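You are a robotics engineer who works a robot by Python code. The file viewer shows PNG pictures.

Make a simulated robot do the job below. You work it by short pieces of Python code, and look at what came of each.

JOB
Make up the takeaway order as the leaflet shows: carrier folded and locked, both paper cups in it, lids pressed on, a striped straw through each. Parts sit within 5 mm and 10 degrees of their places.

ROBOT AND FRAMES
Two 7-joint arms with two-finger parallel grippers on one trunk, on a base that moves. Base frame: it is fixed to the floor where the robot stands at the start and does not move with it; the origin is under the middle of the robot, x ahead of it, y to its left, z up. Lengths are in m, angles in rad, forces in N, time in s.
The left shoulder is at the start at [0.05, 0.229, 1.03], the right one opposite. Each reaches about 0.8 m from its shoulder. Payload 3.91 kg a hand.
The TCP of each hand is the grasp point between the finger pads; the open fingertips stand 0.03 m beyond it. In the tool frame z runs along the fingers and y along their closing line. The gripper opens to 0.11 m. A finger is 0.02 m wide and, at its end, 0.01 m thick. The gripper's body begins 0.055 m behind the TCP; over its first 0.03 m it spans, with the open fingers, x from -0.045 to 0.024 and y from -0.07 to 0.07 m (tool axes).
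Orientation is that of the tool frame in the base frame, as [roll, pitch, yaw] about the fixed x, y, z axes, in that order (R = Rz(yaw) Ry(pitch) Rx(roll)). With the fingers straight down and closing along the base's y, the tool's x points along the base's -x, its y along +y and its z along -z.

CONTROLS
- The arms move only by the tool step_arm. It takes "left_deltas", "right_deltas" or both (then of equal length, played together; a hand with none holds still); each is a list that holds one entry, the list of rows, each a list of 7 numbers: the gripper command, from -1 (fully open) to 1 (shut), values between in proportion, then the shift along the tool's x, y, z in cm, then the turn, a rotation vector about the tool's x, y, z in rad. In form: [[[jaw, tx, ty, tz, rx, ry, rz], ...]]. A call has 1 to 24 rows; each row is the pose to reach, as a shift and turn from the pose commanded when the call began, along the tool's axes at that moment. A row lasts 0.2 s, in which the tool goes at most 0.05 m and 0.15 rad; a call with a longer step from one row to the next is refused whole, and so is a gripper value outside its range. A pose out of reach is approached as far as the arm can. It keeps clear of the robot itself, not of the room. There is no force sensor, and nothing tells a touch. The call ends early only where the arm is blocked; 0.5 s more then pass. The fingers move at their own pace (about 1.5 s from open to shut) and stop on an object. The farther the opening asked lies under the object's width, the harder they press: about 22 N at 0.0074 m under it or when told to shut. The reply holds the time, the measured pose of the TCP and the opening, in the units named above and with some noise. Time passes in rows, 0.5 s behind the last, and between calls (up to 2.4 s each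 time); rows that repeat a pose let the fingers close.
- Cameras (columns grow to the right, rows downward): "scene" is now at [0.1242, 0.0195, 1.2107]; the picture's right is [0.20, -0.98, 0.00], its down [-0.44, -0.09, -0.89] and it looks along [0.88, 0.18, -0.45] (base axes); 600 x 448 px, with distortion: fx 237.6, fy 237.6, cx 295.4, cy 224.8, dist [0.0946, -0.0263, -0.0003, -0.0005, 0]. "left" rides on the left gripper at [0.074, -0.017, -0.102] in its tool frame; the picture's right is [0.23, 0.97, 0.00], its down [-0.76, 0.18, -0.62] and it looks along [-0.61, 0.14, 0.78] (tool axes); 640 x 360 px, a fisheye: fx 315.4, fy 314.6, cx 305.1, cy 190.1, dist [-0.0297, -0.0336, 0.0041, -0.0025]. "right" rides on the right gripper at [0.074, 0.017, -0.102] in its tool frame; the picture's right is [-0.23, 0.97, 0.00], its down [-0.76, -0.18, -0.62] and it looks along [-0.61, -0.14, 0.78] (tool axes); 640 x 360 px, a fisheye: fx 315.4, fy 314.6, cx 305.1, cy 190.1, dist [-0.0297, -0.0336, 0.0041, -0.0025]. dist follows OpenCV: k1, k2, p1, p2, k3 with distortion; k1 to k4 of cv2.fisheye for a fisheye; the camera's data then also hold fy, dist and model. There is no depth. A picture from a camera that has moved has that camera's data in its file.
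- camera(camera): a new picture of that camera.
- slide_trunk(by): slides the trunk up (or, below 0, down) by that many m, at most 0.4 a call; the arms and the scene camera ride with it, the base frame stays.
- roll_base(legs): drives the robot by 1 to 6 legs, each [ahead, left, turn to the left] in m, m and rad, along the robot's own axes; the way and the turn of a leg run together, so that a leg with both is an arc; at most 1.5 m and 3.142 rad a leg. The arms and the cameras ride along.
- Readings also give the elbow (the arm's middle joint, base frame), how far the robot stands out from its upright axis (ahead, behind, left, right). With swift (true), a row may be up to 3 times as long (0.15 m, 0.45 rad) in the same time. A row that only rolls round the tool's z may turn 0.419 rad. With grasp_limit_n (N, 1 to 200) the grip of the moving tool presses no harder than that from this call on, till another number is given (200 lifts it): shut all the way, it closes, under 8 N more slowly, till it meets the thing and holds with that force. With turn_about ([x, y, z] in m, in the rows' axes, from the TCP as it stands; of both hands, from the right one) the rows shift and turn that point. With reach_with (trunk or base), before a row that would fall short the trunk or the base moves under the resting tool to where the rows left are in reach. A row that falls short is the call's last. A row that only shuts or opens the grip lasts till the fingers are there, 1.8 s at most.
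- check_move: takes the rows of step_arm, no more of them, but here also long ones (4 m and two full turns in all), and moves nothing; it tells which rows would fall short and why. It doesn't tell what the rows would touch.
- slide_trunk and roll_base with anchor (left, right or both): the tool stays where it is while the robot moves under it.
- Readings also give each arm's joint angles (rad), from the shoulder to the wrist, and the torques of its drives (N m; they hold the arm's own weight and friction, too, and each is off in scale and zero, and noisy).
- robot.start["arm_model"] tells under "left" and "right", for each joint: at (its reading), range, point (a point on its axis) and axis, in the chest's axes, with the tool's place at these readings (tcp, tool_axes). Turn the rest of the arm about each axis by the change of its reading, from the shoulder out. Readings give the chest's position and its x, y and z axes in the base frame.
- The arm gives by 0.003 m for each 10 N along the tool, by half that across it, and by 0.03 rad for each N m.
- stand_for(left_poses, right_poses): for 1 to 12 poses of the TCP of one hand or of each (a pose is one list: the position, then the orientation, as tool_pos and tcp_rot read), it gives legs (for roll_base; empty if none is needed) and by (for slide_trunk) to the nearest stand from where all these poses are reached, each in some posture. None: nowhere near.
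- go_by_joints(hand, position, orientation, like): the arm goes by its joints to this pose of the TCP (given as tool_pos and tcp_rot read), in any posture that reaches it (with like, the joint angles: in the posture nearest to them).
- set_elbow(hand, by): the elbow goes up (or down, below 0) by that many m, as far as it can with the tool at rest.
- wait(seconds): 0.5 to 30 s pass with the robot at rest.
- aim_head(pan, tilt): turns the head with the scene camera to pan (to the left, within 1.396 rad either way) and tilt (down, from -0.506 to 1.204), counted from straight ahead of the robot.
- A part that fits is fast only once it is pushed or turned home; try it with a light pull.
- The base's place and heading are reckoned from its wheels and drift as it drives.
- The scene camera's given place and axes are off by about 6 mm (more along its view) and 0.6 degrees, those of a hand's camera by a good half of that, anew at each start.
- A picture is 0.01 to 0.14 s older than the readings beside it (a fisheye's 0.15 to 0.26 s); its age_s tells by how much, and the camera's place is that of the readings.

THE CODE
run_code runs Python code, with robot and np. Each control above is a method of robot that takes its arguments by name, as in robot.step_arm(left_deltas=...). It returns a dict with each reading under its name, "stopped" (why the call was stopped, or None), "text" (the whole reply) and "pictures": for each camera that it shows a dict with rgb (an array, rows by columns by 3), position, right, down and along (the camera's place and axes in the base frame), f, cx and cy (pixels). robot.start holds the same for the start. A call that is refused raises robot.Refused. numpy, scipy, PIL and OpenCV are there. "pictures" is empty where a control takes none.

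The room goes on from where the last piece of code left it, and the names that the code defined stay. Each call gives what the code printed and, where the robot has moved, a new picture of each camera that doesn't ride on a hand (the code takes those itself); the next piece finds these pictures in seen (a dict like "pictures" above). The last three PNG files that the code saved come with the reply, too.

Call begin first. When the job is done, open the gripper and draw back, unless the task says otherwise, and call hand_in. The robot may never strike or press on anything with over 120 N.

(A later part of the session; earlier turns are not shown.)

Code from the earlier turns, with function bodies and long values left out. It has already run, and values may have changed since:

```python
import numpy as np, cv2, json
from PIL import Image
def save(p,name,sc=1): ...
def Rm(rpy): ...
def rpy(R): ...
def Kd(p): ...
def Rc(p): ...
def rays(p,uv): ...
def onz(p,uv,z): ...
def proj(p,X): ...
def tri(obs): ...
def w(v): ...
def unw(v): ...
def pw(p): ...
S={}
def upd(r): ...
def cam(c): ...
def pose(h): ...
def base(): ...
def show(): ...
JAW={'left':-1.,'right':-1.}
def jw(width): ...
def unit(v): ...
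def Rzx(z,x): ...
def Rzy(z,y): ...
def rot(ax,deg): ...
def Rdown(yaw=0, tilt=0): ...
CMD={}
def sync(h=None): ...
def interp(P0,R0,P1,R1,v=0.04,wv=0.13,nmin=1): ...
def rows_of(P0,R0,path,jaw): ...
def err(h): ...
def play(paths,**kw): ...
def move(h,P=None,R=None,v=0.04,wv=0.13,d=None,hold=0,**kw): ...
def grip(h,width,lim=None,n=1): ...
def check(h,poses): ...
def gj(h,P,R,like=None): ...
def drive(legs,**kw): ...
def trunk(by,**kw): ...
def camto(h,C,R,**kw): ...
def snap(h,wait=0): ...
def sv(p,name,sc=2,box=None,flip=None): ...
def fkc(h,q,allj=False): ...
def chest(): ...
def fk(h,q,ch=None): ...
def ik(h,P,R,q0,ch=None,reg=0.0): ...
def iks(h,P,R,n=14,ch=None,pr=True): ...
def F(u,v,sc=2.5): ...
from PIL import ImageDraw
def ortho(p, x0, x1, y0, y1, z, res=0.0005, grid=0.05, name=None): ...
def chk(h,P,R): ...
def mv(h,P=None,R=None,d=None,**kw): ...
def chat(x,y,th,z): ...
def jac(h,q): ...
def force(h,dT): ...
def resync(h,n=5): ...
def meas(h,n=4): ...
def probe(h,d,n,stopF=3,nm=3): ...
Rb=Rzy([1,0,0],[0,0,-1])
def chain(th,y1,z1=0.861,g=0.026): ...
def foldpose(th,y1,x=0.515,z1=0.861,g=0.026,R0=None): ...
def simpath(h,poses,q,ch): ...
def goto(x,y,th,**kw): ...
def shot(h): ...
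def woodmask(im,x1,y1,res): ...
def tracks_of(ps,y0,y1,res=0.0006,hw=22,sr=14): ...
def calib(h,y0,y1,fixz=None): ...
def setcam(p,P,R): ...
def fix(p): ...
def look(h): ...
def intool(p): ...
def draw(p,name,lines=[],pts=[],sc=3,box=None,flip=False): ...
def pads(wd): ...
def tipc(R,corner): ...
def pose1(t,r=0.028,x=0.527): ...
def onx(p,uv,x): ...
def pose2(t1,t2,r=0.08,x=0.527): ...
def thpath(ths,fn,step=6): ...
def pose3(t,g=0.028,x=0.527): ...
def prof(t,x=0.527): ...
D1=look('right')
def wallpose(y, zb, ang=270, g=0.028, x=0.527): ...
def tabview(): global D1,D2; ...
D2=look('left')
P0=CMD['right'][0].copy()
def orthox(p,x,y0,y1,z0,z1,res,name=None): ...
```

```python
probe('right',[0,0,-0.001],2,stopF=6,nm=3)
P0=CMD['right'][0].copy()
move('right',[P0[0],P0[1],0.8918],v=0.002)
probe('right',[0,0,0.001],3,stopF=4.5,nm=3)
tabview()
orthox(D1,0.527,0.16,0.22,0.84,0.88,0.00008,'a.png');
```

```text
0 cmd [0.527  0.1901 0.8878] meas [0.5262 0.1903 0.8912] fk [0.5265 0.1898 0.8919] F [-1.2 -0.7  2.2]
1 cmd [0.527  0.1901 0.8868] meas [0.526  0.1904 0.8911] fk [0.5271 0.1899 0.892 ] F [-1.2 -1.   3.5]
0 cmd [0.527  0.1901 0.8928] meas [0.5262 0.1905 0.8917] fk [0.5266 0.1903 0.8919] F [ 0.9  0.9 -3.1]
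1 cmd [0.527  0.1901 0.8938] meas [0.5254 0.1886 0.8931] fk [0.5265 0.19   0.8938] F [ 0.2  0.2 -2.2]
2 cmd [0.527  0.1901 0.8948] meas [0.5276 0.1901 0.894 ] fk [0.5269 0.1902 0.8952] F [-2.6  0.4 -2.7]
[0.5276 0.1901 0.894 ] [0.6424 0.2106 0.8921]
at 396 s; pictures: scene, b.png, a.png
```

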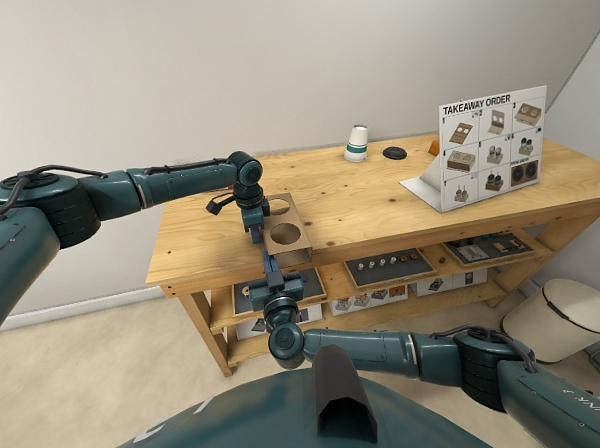

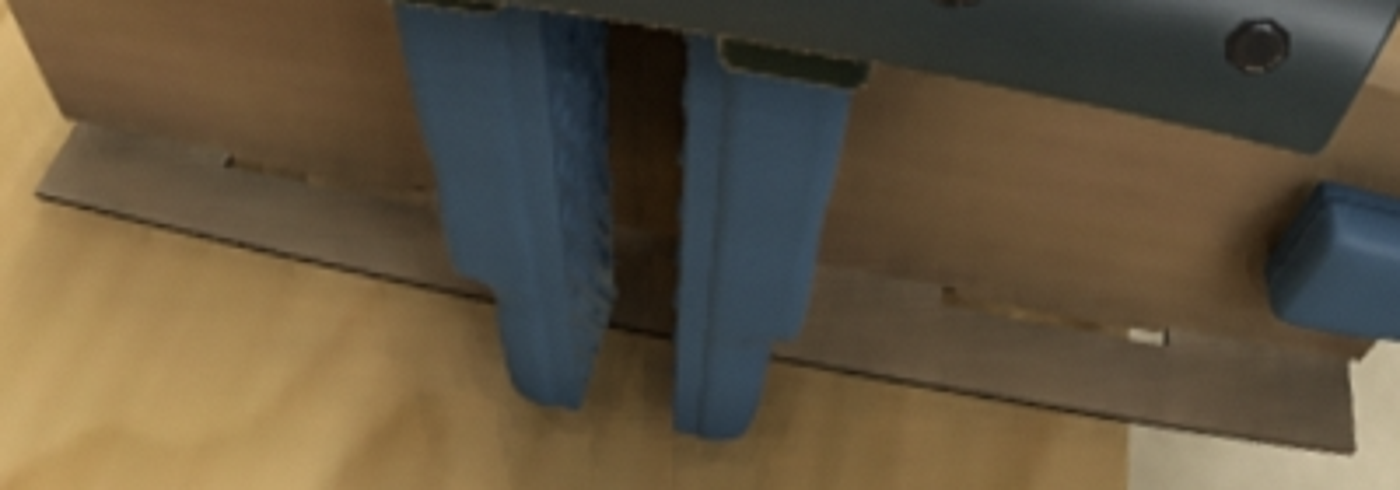

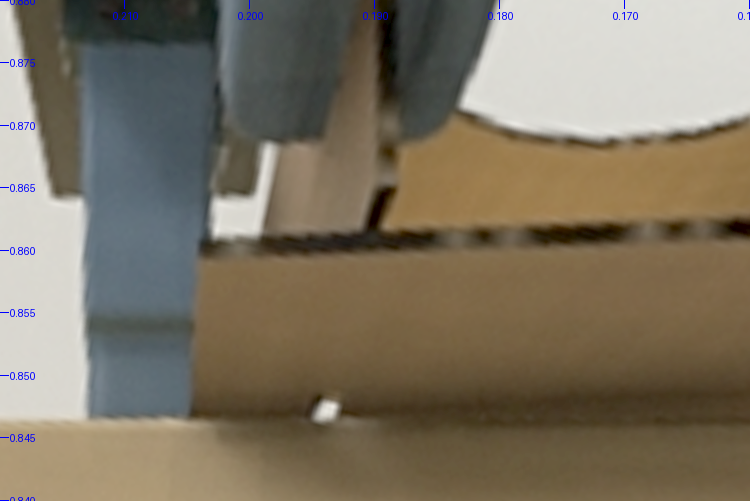

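```python
move('right',[0.527,0.1899,0.8912],v=0.001)
upd(robot.wait(seconds=0.5))
move('right',[0.527,0.1899,0.8905],v=0.001)
D2=look('left'); sv(D2,'c.png',3.5,box=(90,110,490,250),flip=True)
move('left',d=[0,0,0.008],v=0.003)
move('left',d=[0,0.012,0.07],v=0.02)
grip('left',0.10)
mv('left',[0.642,0.188,0.965],Rdown(-90),v=0.01)
D1=look('right'); orthox(D1,0.527,0.07,0.22,0.84,0.93,0.00015,'a.png');
D2=look('left'); sv(D2,'b.png',2,flip=True)
```

```text
left width 0.1003
at 405 s; pictures: scene, c.png, a.png, b.png
```

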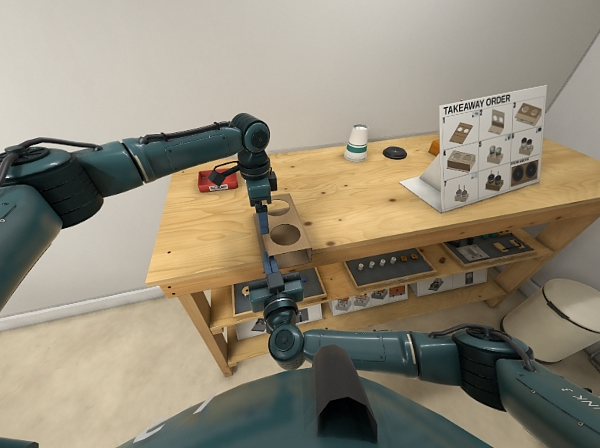

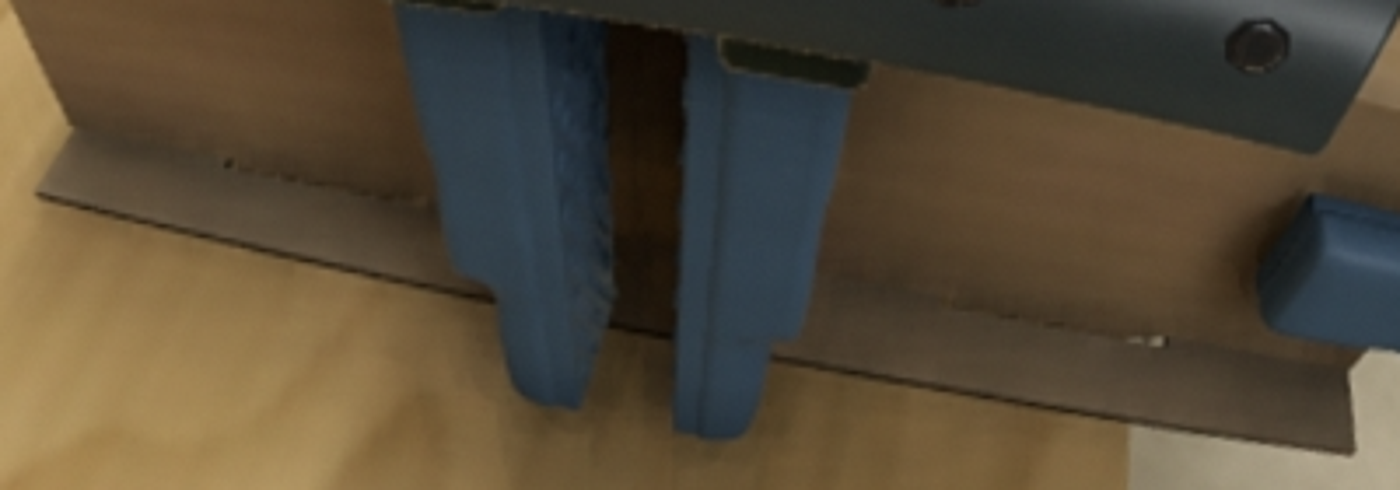

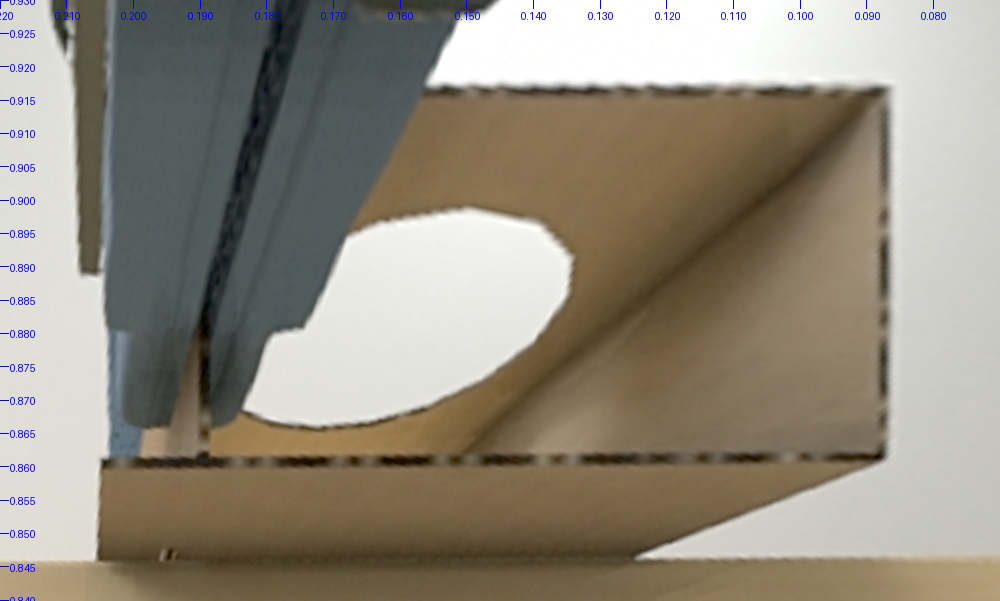

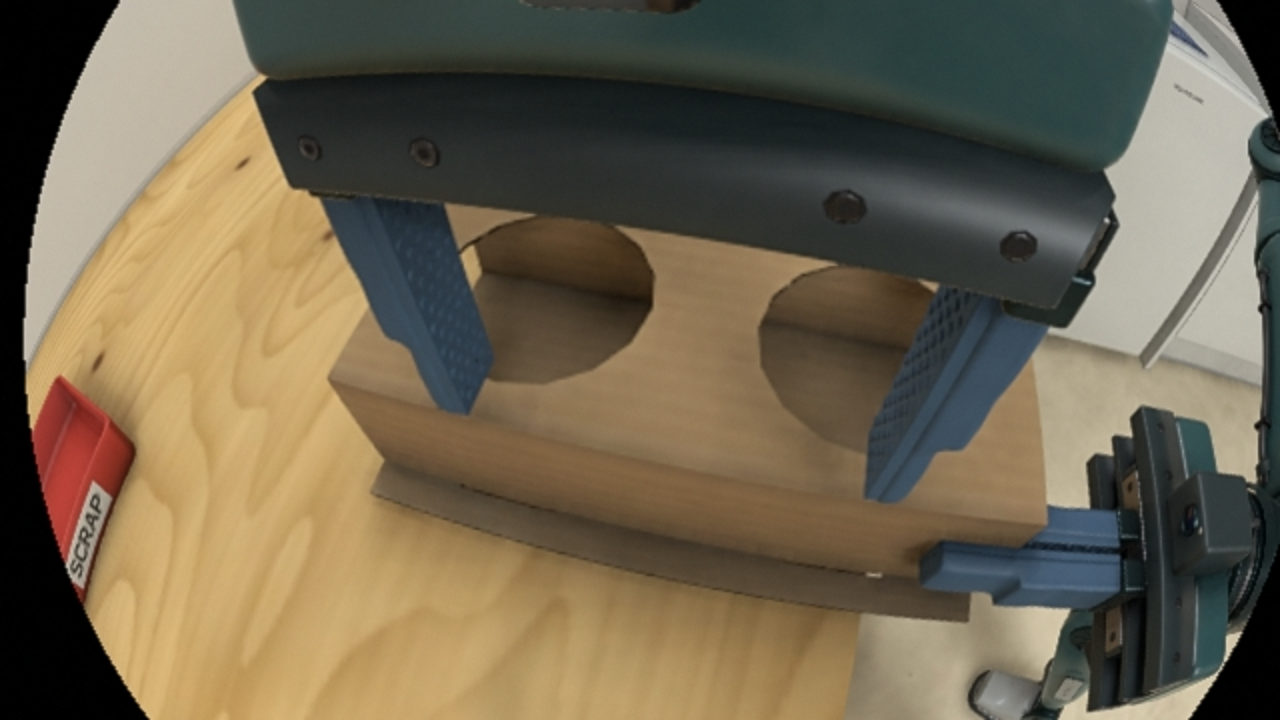

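```python
move('left',[0.642,0.194,0.950],v=0.005)
probe('left',[0,0,-0.0015],14,stopF=19,nm=2)
D1=look('right'); orthox(D1,0.527,0.07,0.22,0.84,0.93,0.00015,'a.png');
D2=look('left'); sv(D2,'b.png',2,flip=True)
```

```text
0 cmd [0.642  0.194  0.9485] meas [0.6406 0.1949 0.9486] fk [0.6422 0.1941 0.9502] F [ 0.7 -0.7  0.4]
1 cmd [0.642 0.194 0.947] meas [0.6422 0.1953 0.949 ] fk [0.6423 0.1944 0.9492] F [0.8 0.1 2.9]
2 cmd [0.642  0.194  0.9455] meas [0.6423 0.1953 0.9488] fk [0.6423 0.1937 0.9499] F [ 0.8 -0.9  4.7]
3 cmd [0.642 0.194 0.944] meas [0.6422 0.1952 0.9487] fk [0.6425 0.194  0.9499] F [-0.2 -0.3  8.2]
4 cmd [0.642  0.194  0.9425] meas [0.6422 0.1952 0.9487] fk [0.6447 0.1938 0.9494] F [-0.2  0.4 10. ]
5 cmd [0.642 0.194 0.941] meas [0.6423 0.1953 0.9487] fk [0.6445 0.1939 0.9485] F [-1.2  1.2 13.7]
!! left err [0.0003 0.0013 0.0092] [-0.3438  0.0341 -0.0457]
t: 415.9
left_tool_pos: [0.0874, 0.6656, 0.9487]
left_tcp_rot: [-3.141, 0.006, 2.715]
left_gripper_width: 0.1
left_joint angles: [1.489, 0.45, -1.58, 1.222, 1.52, -1.499, -0.45]
left_joint torques: [7.88, -0.25, 1.96, -0.44, -0.35, 0.46, -0.05]
left_elbow: [-0.2114, 0.6418, 1.1578]
right_tool_pos: [0.0451, 0.5585, 0.8917]
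right_tcp_rot: [1.076, 1.567, 2.221]
right_gripper_width: 0.0014
right_joint angles: [0.759, 0.138, -1.677, 1.574, 2.258, 1.21, -1.384]
right_joint torques: [9.11, -2.73, 4.32, 3.13, -0.17, -0.28, -0.29]
right_elbow: [0.1621, 0.1698, 0.958]
left joints allow a turn about the
at 417 s; pictures: scene, a.png, b.png
```

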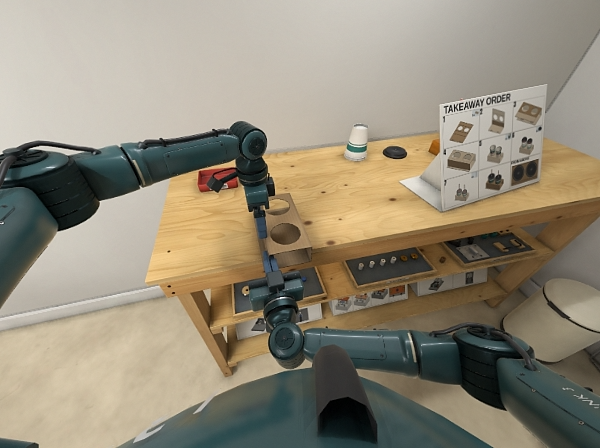

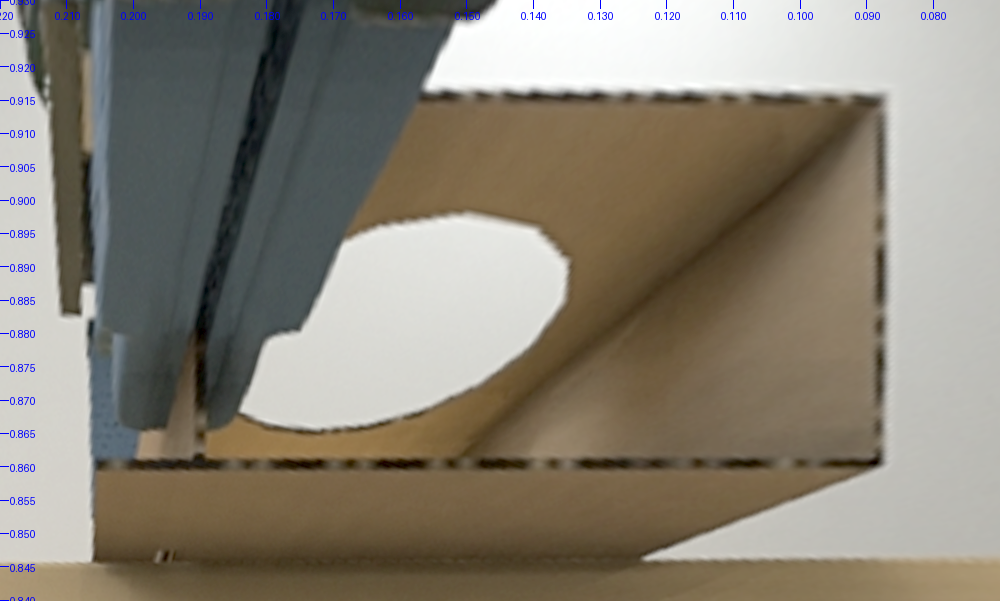

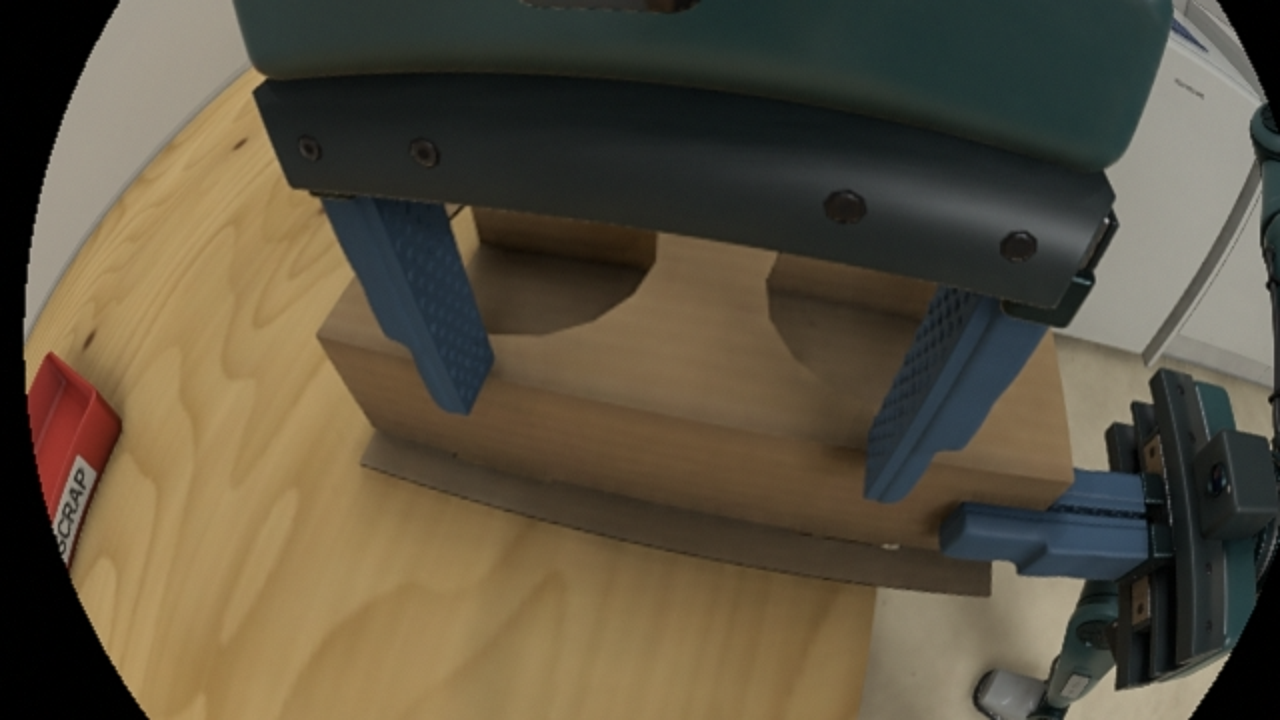

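```python
print(S['text'][600:],S['stopped'])
CMD['left']=(np.array([0.642,0.194,0.9395]),Rdown(-90))
TOL=[0.008]
def play(paths,tol=0.008,**kw):
    n=max(len(p) for p in paths.values())
    paths={h:list(p)+[p[-1]]*(n-len(p)) for h,p in paths.items()}
    for i in range(0,n,24):
        a={}
        for h,p in paths.items():
            a[h+'_deltas']=[rows_of(*CMD[h],p[i:i+24],JAW[h])]
        r=upd(robot.step_arm(**a,**kw))
        bad=False; extra=r['text'].split('right_elbow')[-1].split('\n',1)[-1]
        short=('out of reach' in extra) or bool(r['stopped'])
        for h,p in paths.items():
            e=p[i:i+24][-1]; CMD[h]=(np.array(e[0]),np.array(e[1]))
            if len(e)>2: JAW[h]=e[2]
            dp,dr=err(h)
            if short or np.linalg.norm(dp)>tol or np.linalg.norm(dr)>4:
                print('!!',h,'err',dp,dr); bad=True
        if bad:
            print(extra)
            if short:
                for h in paths: sync(h)
            return False
    return True
move('left',d=[0,0,0.005],v=0.002)
grip('right',0.03)
move('right',d=[-0.06,0,0],v=0.02)
move('left',d=[0,0,0.012],v=0.001)
upd(robot.wait(seconds=2))
D1=look('right'); orthox(D1,0.527,0.07,0.22,0.84,0.93,0.00015,'a.png');
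D2=look('left'); sv(D2,'b.png',2,flip=True)
```

```text
None
right width 0.03
at 426 s; pictures: scene, a.png, b.png
```

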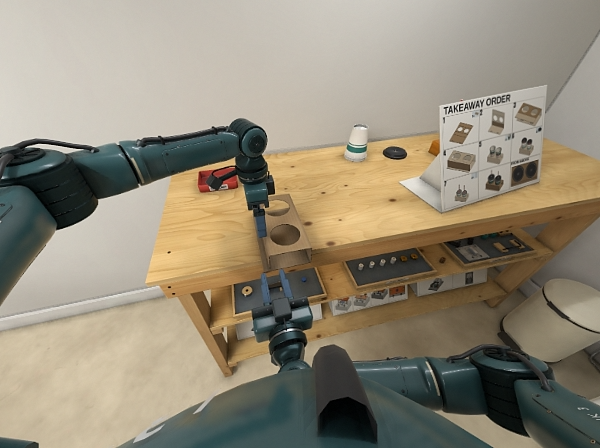

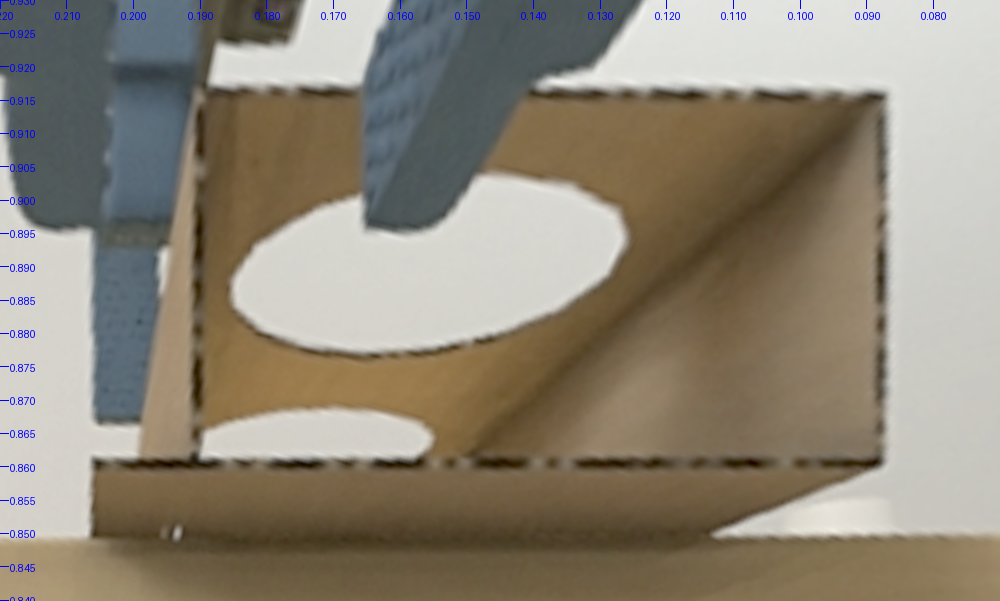

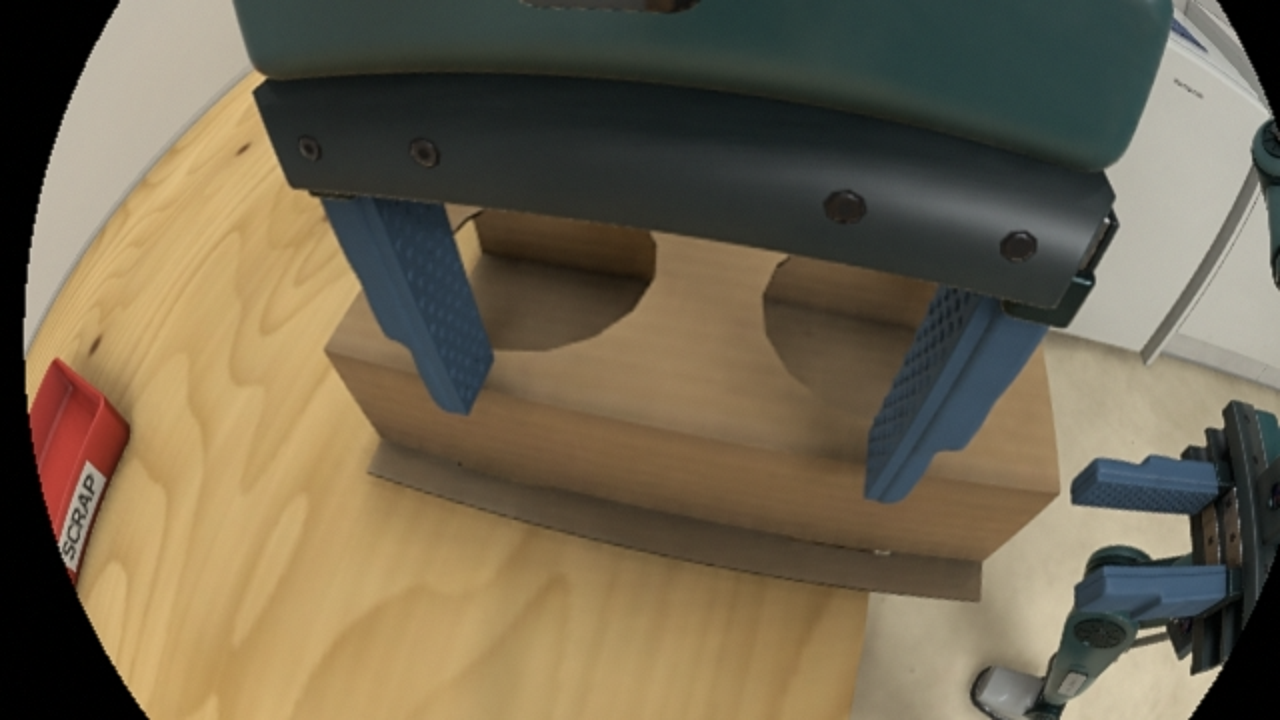

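```python
move('left',d=[0,0.03,0.0],v=0.01)
grip('left',0.012)
move('left',[0.643,0.2095,0.93],v=0.01)
move('left',[0.643,0.2085,0.895],v=0.008)
move('left',[0.643,0.2085,0.8875],v=0.002)
move('right',[0.527,0.1899,0.8918],v=0.02)
grip('right',0.0)
D1=look('right'); Da=look('left')
P,R,T0=meas('right',6); ims=[Da['rgb'][130:215,100:480]]
for i in range(4):
    move('right',d=[0,0,0.0005]); P,R,T=meas('right',6)
    Db=cam('left'); ims.append(Db['rgb'][130:215,100:480])
    print(CMD['right'][0],P,np.round(force('right',T-T0),1))
Image.fromarray(np.vstack([i[::-1,::-1] for i in ims])).resize((380*3,85*5*3),Image.BICUBIC).save('a.png')
```

```text
left width 0.0123
right width 0.0015
[0.527  0.1899 0.8923] [0.5255 0.1891 0.8911] [-0.9 -2.3 -1.5]
[0.527  0.1899 0.8928] [0.5256 0.1895 0.8922] [ 0.3 -3.1 -1.4]
[0.527  0.1899 0.8933] [0.5255 0.1896 0.8922] [ 0.7 -2.8 -1.8]
[0.527  0.1899 0.8938] [0.5277 0.1894 0.8939] [-1.8 -2.2 -1.8]
at 452 s; pictures: scene, a.png
```

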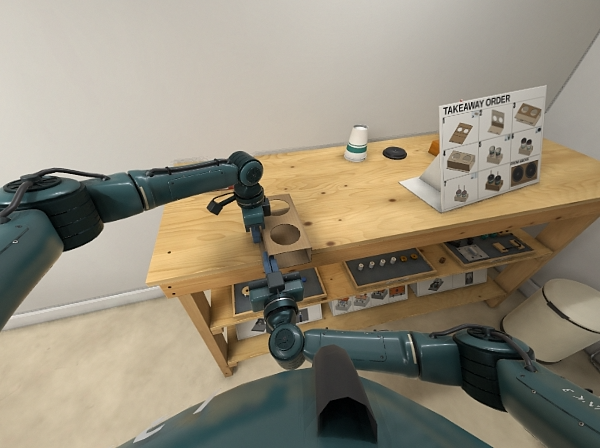

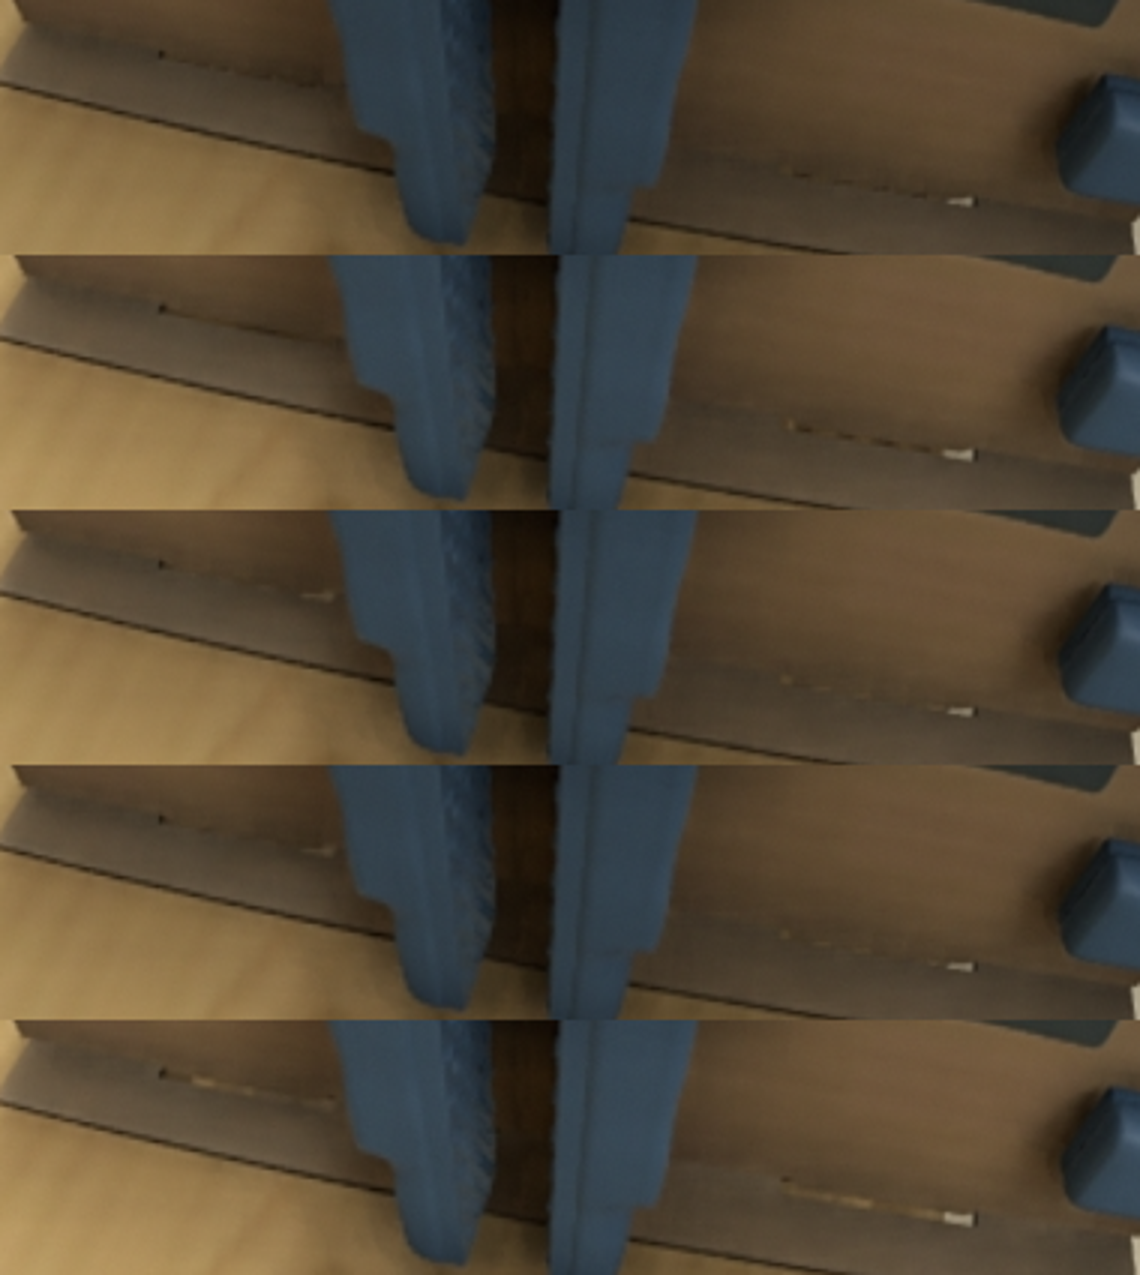

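```python
Da=cam('left')
grip('right',0.02)
upd(robot.wait(seconds=1))
Db=cam('left')
ims=[ims[0],Da['rgb'][130:215,100:480],Db['rgb'][130:215,100:480]]
Image.fromarray(np.vstack([i[::-1,::-1] for i in ims])).resize((380*3,85*3*3),Image.BICUBIC).save('a.png')
D1=look('right'); orthox(D1,0.527,0.07,0.22,0.84,0.93,0.00015,'b.png');
```

```text
right width 0.0206
at 455 s; pictures: scene, a.png, b.png
```

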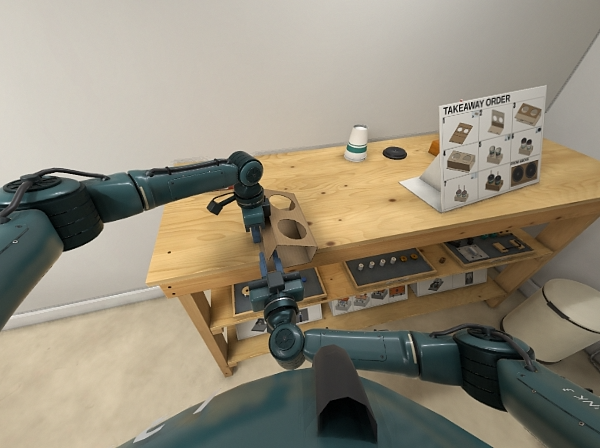

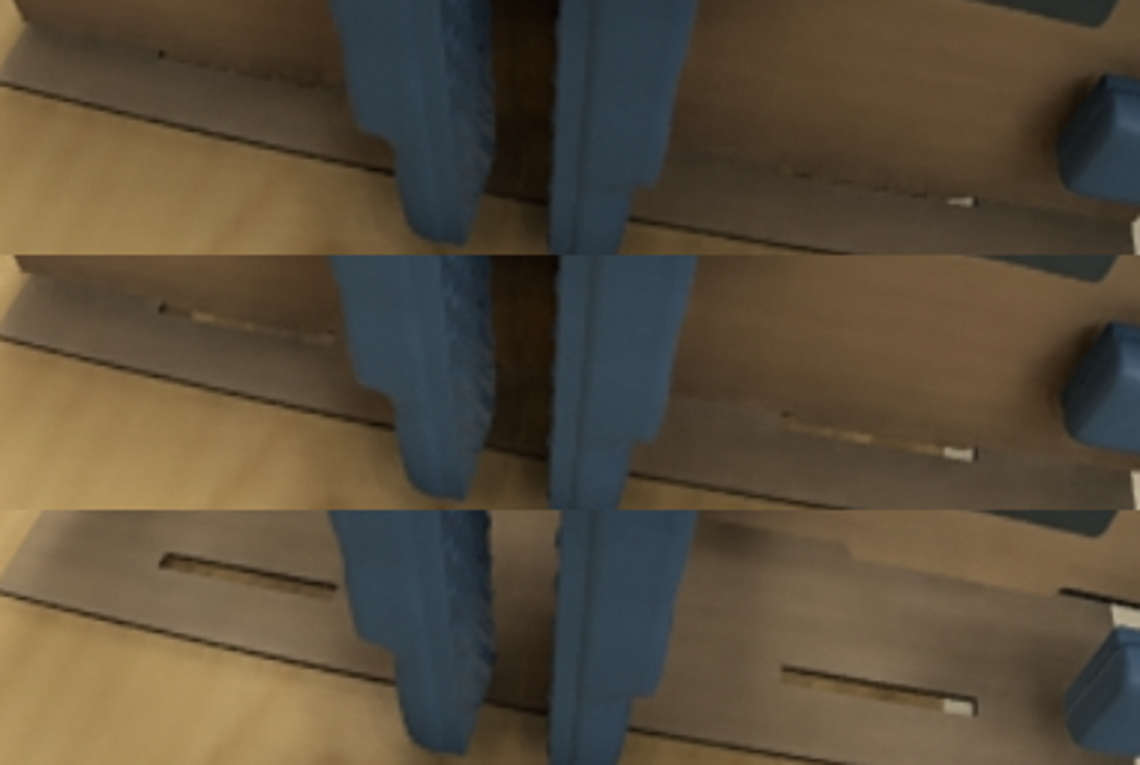

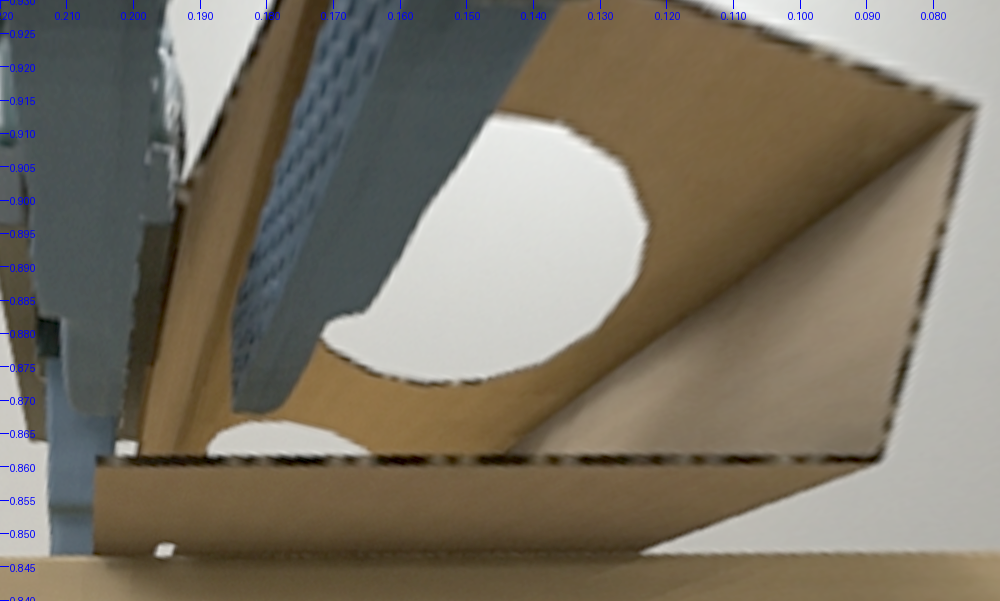

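```python
Y1=0.0878
move('right',d=[-0.06,0,0],v=0.02)
grip('right',0.035)
TS=(75,84,85.5)
mv('right',*pose3(TS,x=0.467),v=0.02)
D1=look('right'); draw(D1,'a.png',[prof(TS)],sc=2);
```

```text
right width 0.0354
at 460 s; pictures: scene, a.png
```

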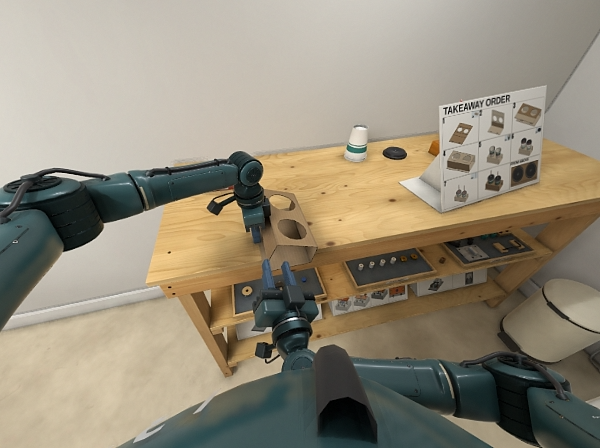

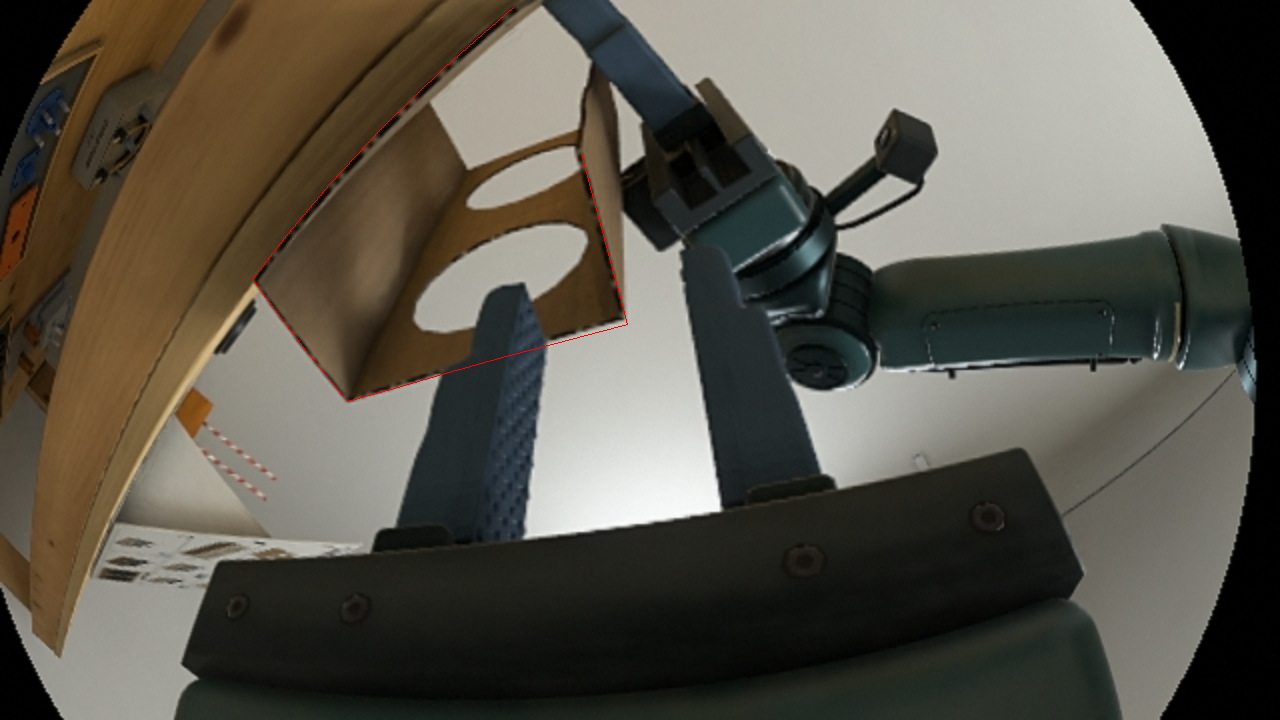

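```python
mv('right',*pose3(TS),v=0.02)
grip('right',0.0)
move('right',*wallpose(0.188,0.885,258),v=0.004,wv=0.04)
move('right',*wallpose(0.1897,0.8675),v=0.003,wv=0.04)
tabview()
orthox(D1,0.527,0.16,0.22,0.84,0.88,0.00008,'a.png');
```

```text
right width 0.0013
[0.5258 0.1896 0.895 ] [0.6438 0.2084 0.8923]
at 466 s; pictures: scene, b.png, a.png
```

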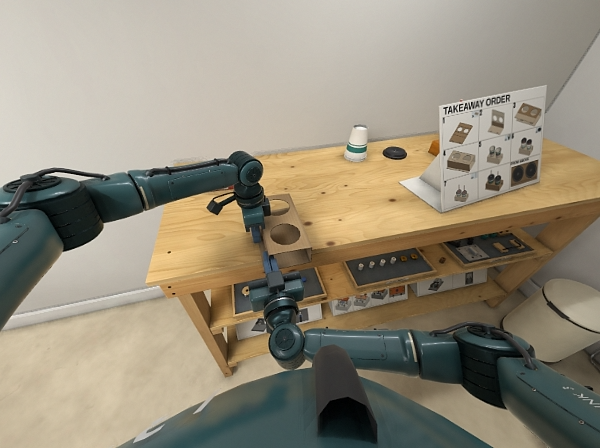

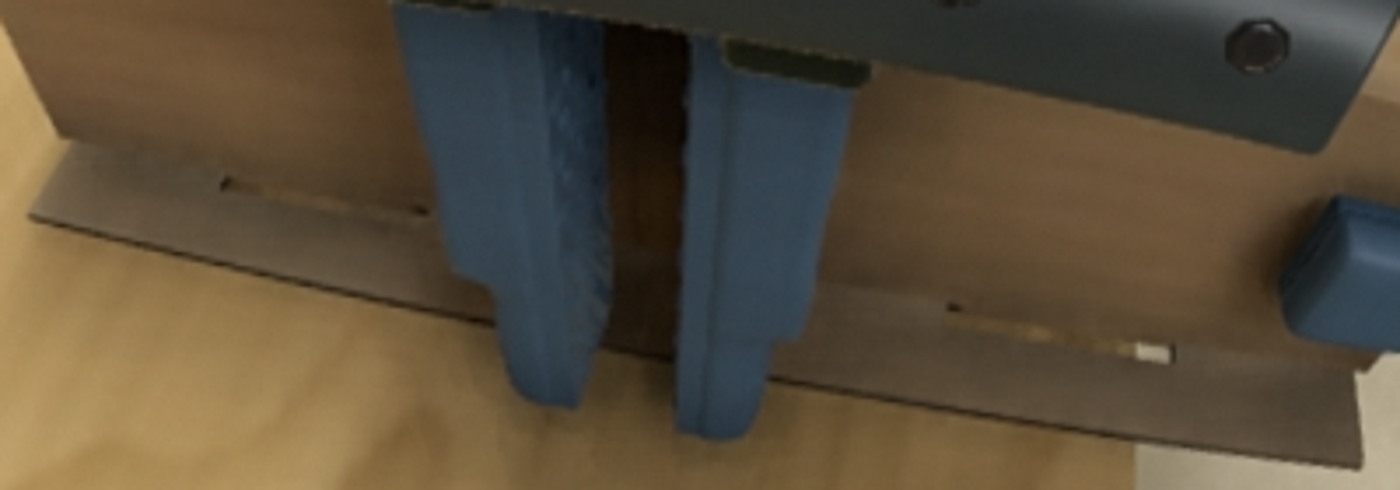

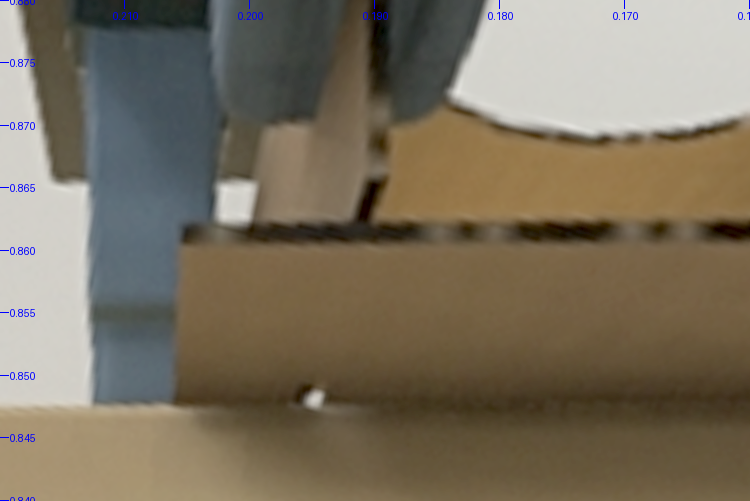

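```python
move('right',d=[0,0.0002,0])
probe('right',[0,0,-0.001],7,stopF=3.5,nm=2)
D2=look('left'); sv(D2,'c.png',3.5,box=(90,110,490,250),flip=True)
move('left',d=[0,0,0.010],v=0.003)
move('left',d=[0,0.012,0.07],v=0.02)
grip('left',0.10)
move('left',[0.642,0.194,0.965],Rdown(-90),v=0.01)
move('left',[0.642,0.194,0.950],v=0.005)
move('left',[0.642,0.194,0.9405],v=0.0015,tol=0.02,hold=4)
move('left',d=[0,0,0.004],v=0.002,tol=0.02)
grip('right',0.03)
move('right',d=[-0.06,0,0],v=0.02)
move('left',d=[0,0,0.012],v=0.002)
move('left',d=[0,0.03,0.05],v=0.02)
upd(robot.wait(seconds=5))
D1=look('right'); orthox(D1,0.527,0.07,0.22,0.84,0.93,0.00015,'a.png');
D2=look('left'); sv(D2,'b.png',2,flip=True)
```

```text
0 cmd [0.527  0.1899 0.8938] meas [0.5259 0.19   0.8944] fk [0.5268 0.19   0.8937] F [ 1.2  0.8 -0. ]
1 cmd [0.527  0.1899 0.8928] meas [0.5252 0.1896 0.8934] fk [0.5266 0.19   0.8925] F [ 0.2 -0.4  0.6]
2 cmd [0.527  0.1899 0.8918] meas [0.5252 0.1903 0.8919] fk [0.5263 0.1907 0.8917] F [1.3 0.6 0.6]
3 cmd [0.527  0.1899 0.8908] meas [0.5252 0.1903 0.8917] fk [0.5265 0.1918 0.8921] F [0.6 0.7 2.8]
4 cmd [0.527  0.1899 0.8898] meas [0.5252 0.1903 0.8917] fk [0.5265 0.1918 0.8921] F [0.6 0.4 3.3]
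5 cmd [0.527  0.1899 0.8888] meas [0.5261 0.1903 0.8921] fk [0.5264 0.1916 0.892 ] F [0.9 0.5 5. ]
left width 0.0995
right width 0.0302
at 497 s; pictures: scene, c.png, a.png, b.png
```

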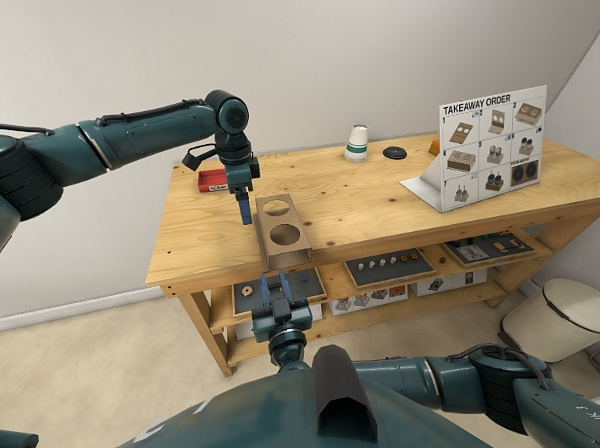

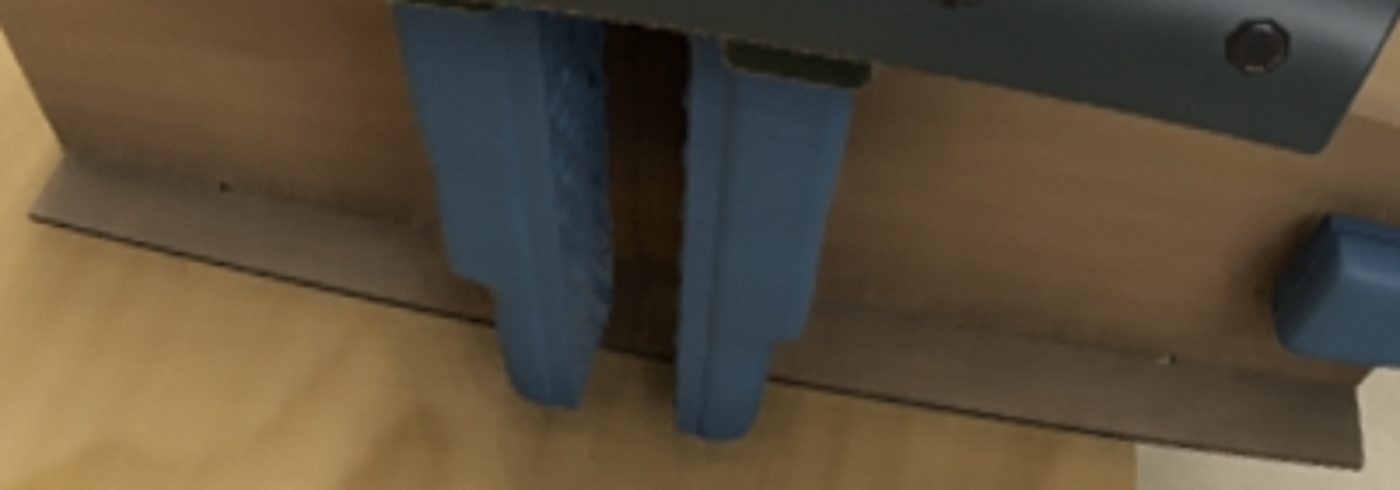

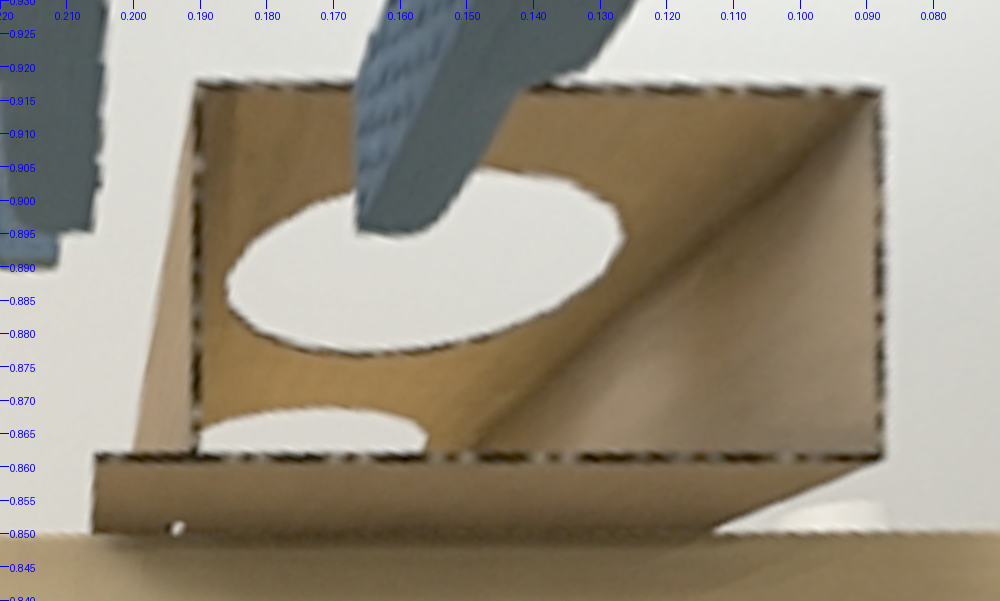

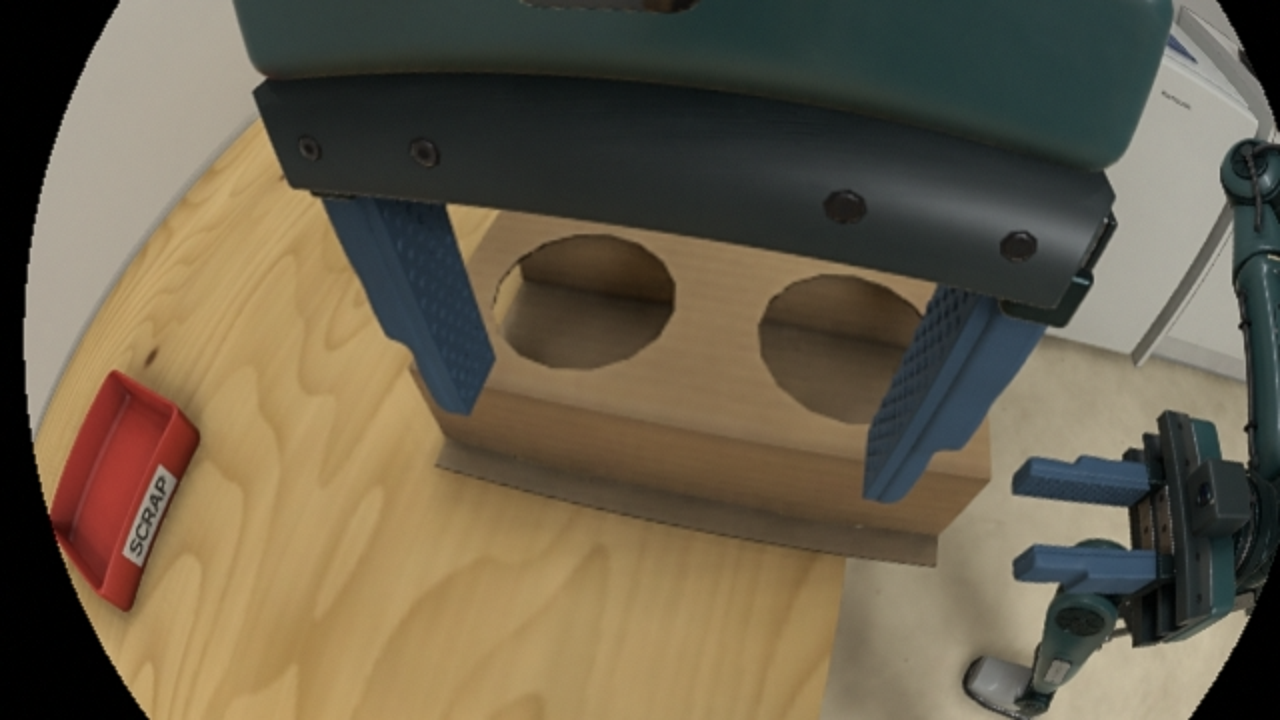

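```python
mv('left',[0.60,0.33,1.08],Rdown(-70))
Rw=rot([1,0,0],-270)@Rb
mv('right',[0.467,0.0878,0.892],Rw,v=0.02)
mv('right',[0.527,0.0878,0.892],Rw,v=0.02)
grip('right',0.0)
move('right',d=[0.062,0,0.0003],v=0.006)
grip('right',0.03)
move('right',d=[-0.09,0,0],v=0.02)
move('right',[0.49,0.139,0.91],v=0.02)
grip('right',0.11)
D1=look('right'); sv(D1,'a.png',2)
mv('left',[0.69,0.22,1.05],Rdown(-90))
D2=look('left'); ortho(D2,0.55,0.85,0.05,0.25,0.918,0.0003,grid=0.02,name='b.png');
```

```text
right width 0.0013
right width 0.0305
right width 0.1101
at 512 s; pictures: scene, a.png, b.png
```

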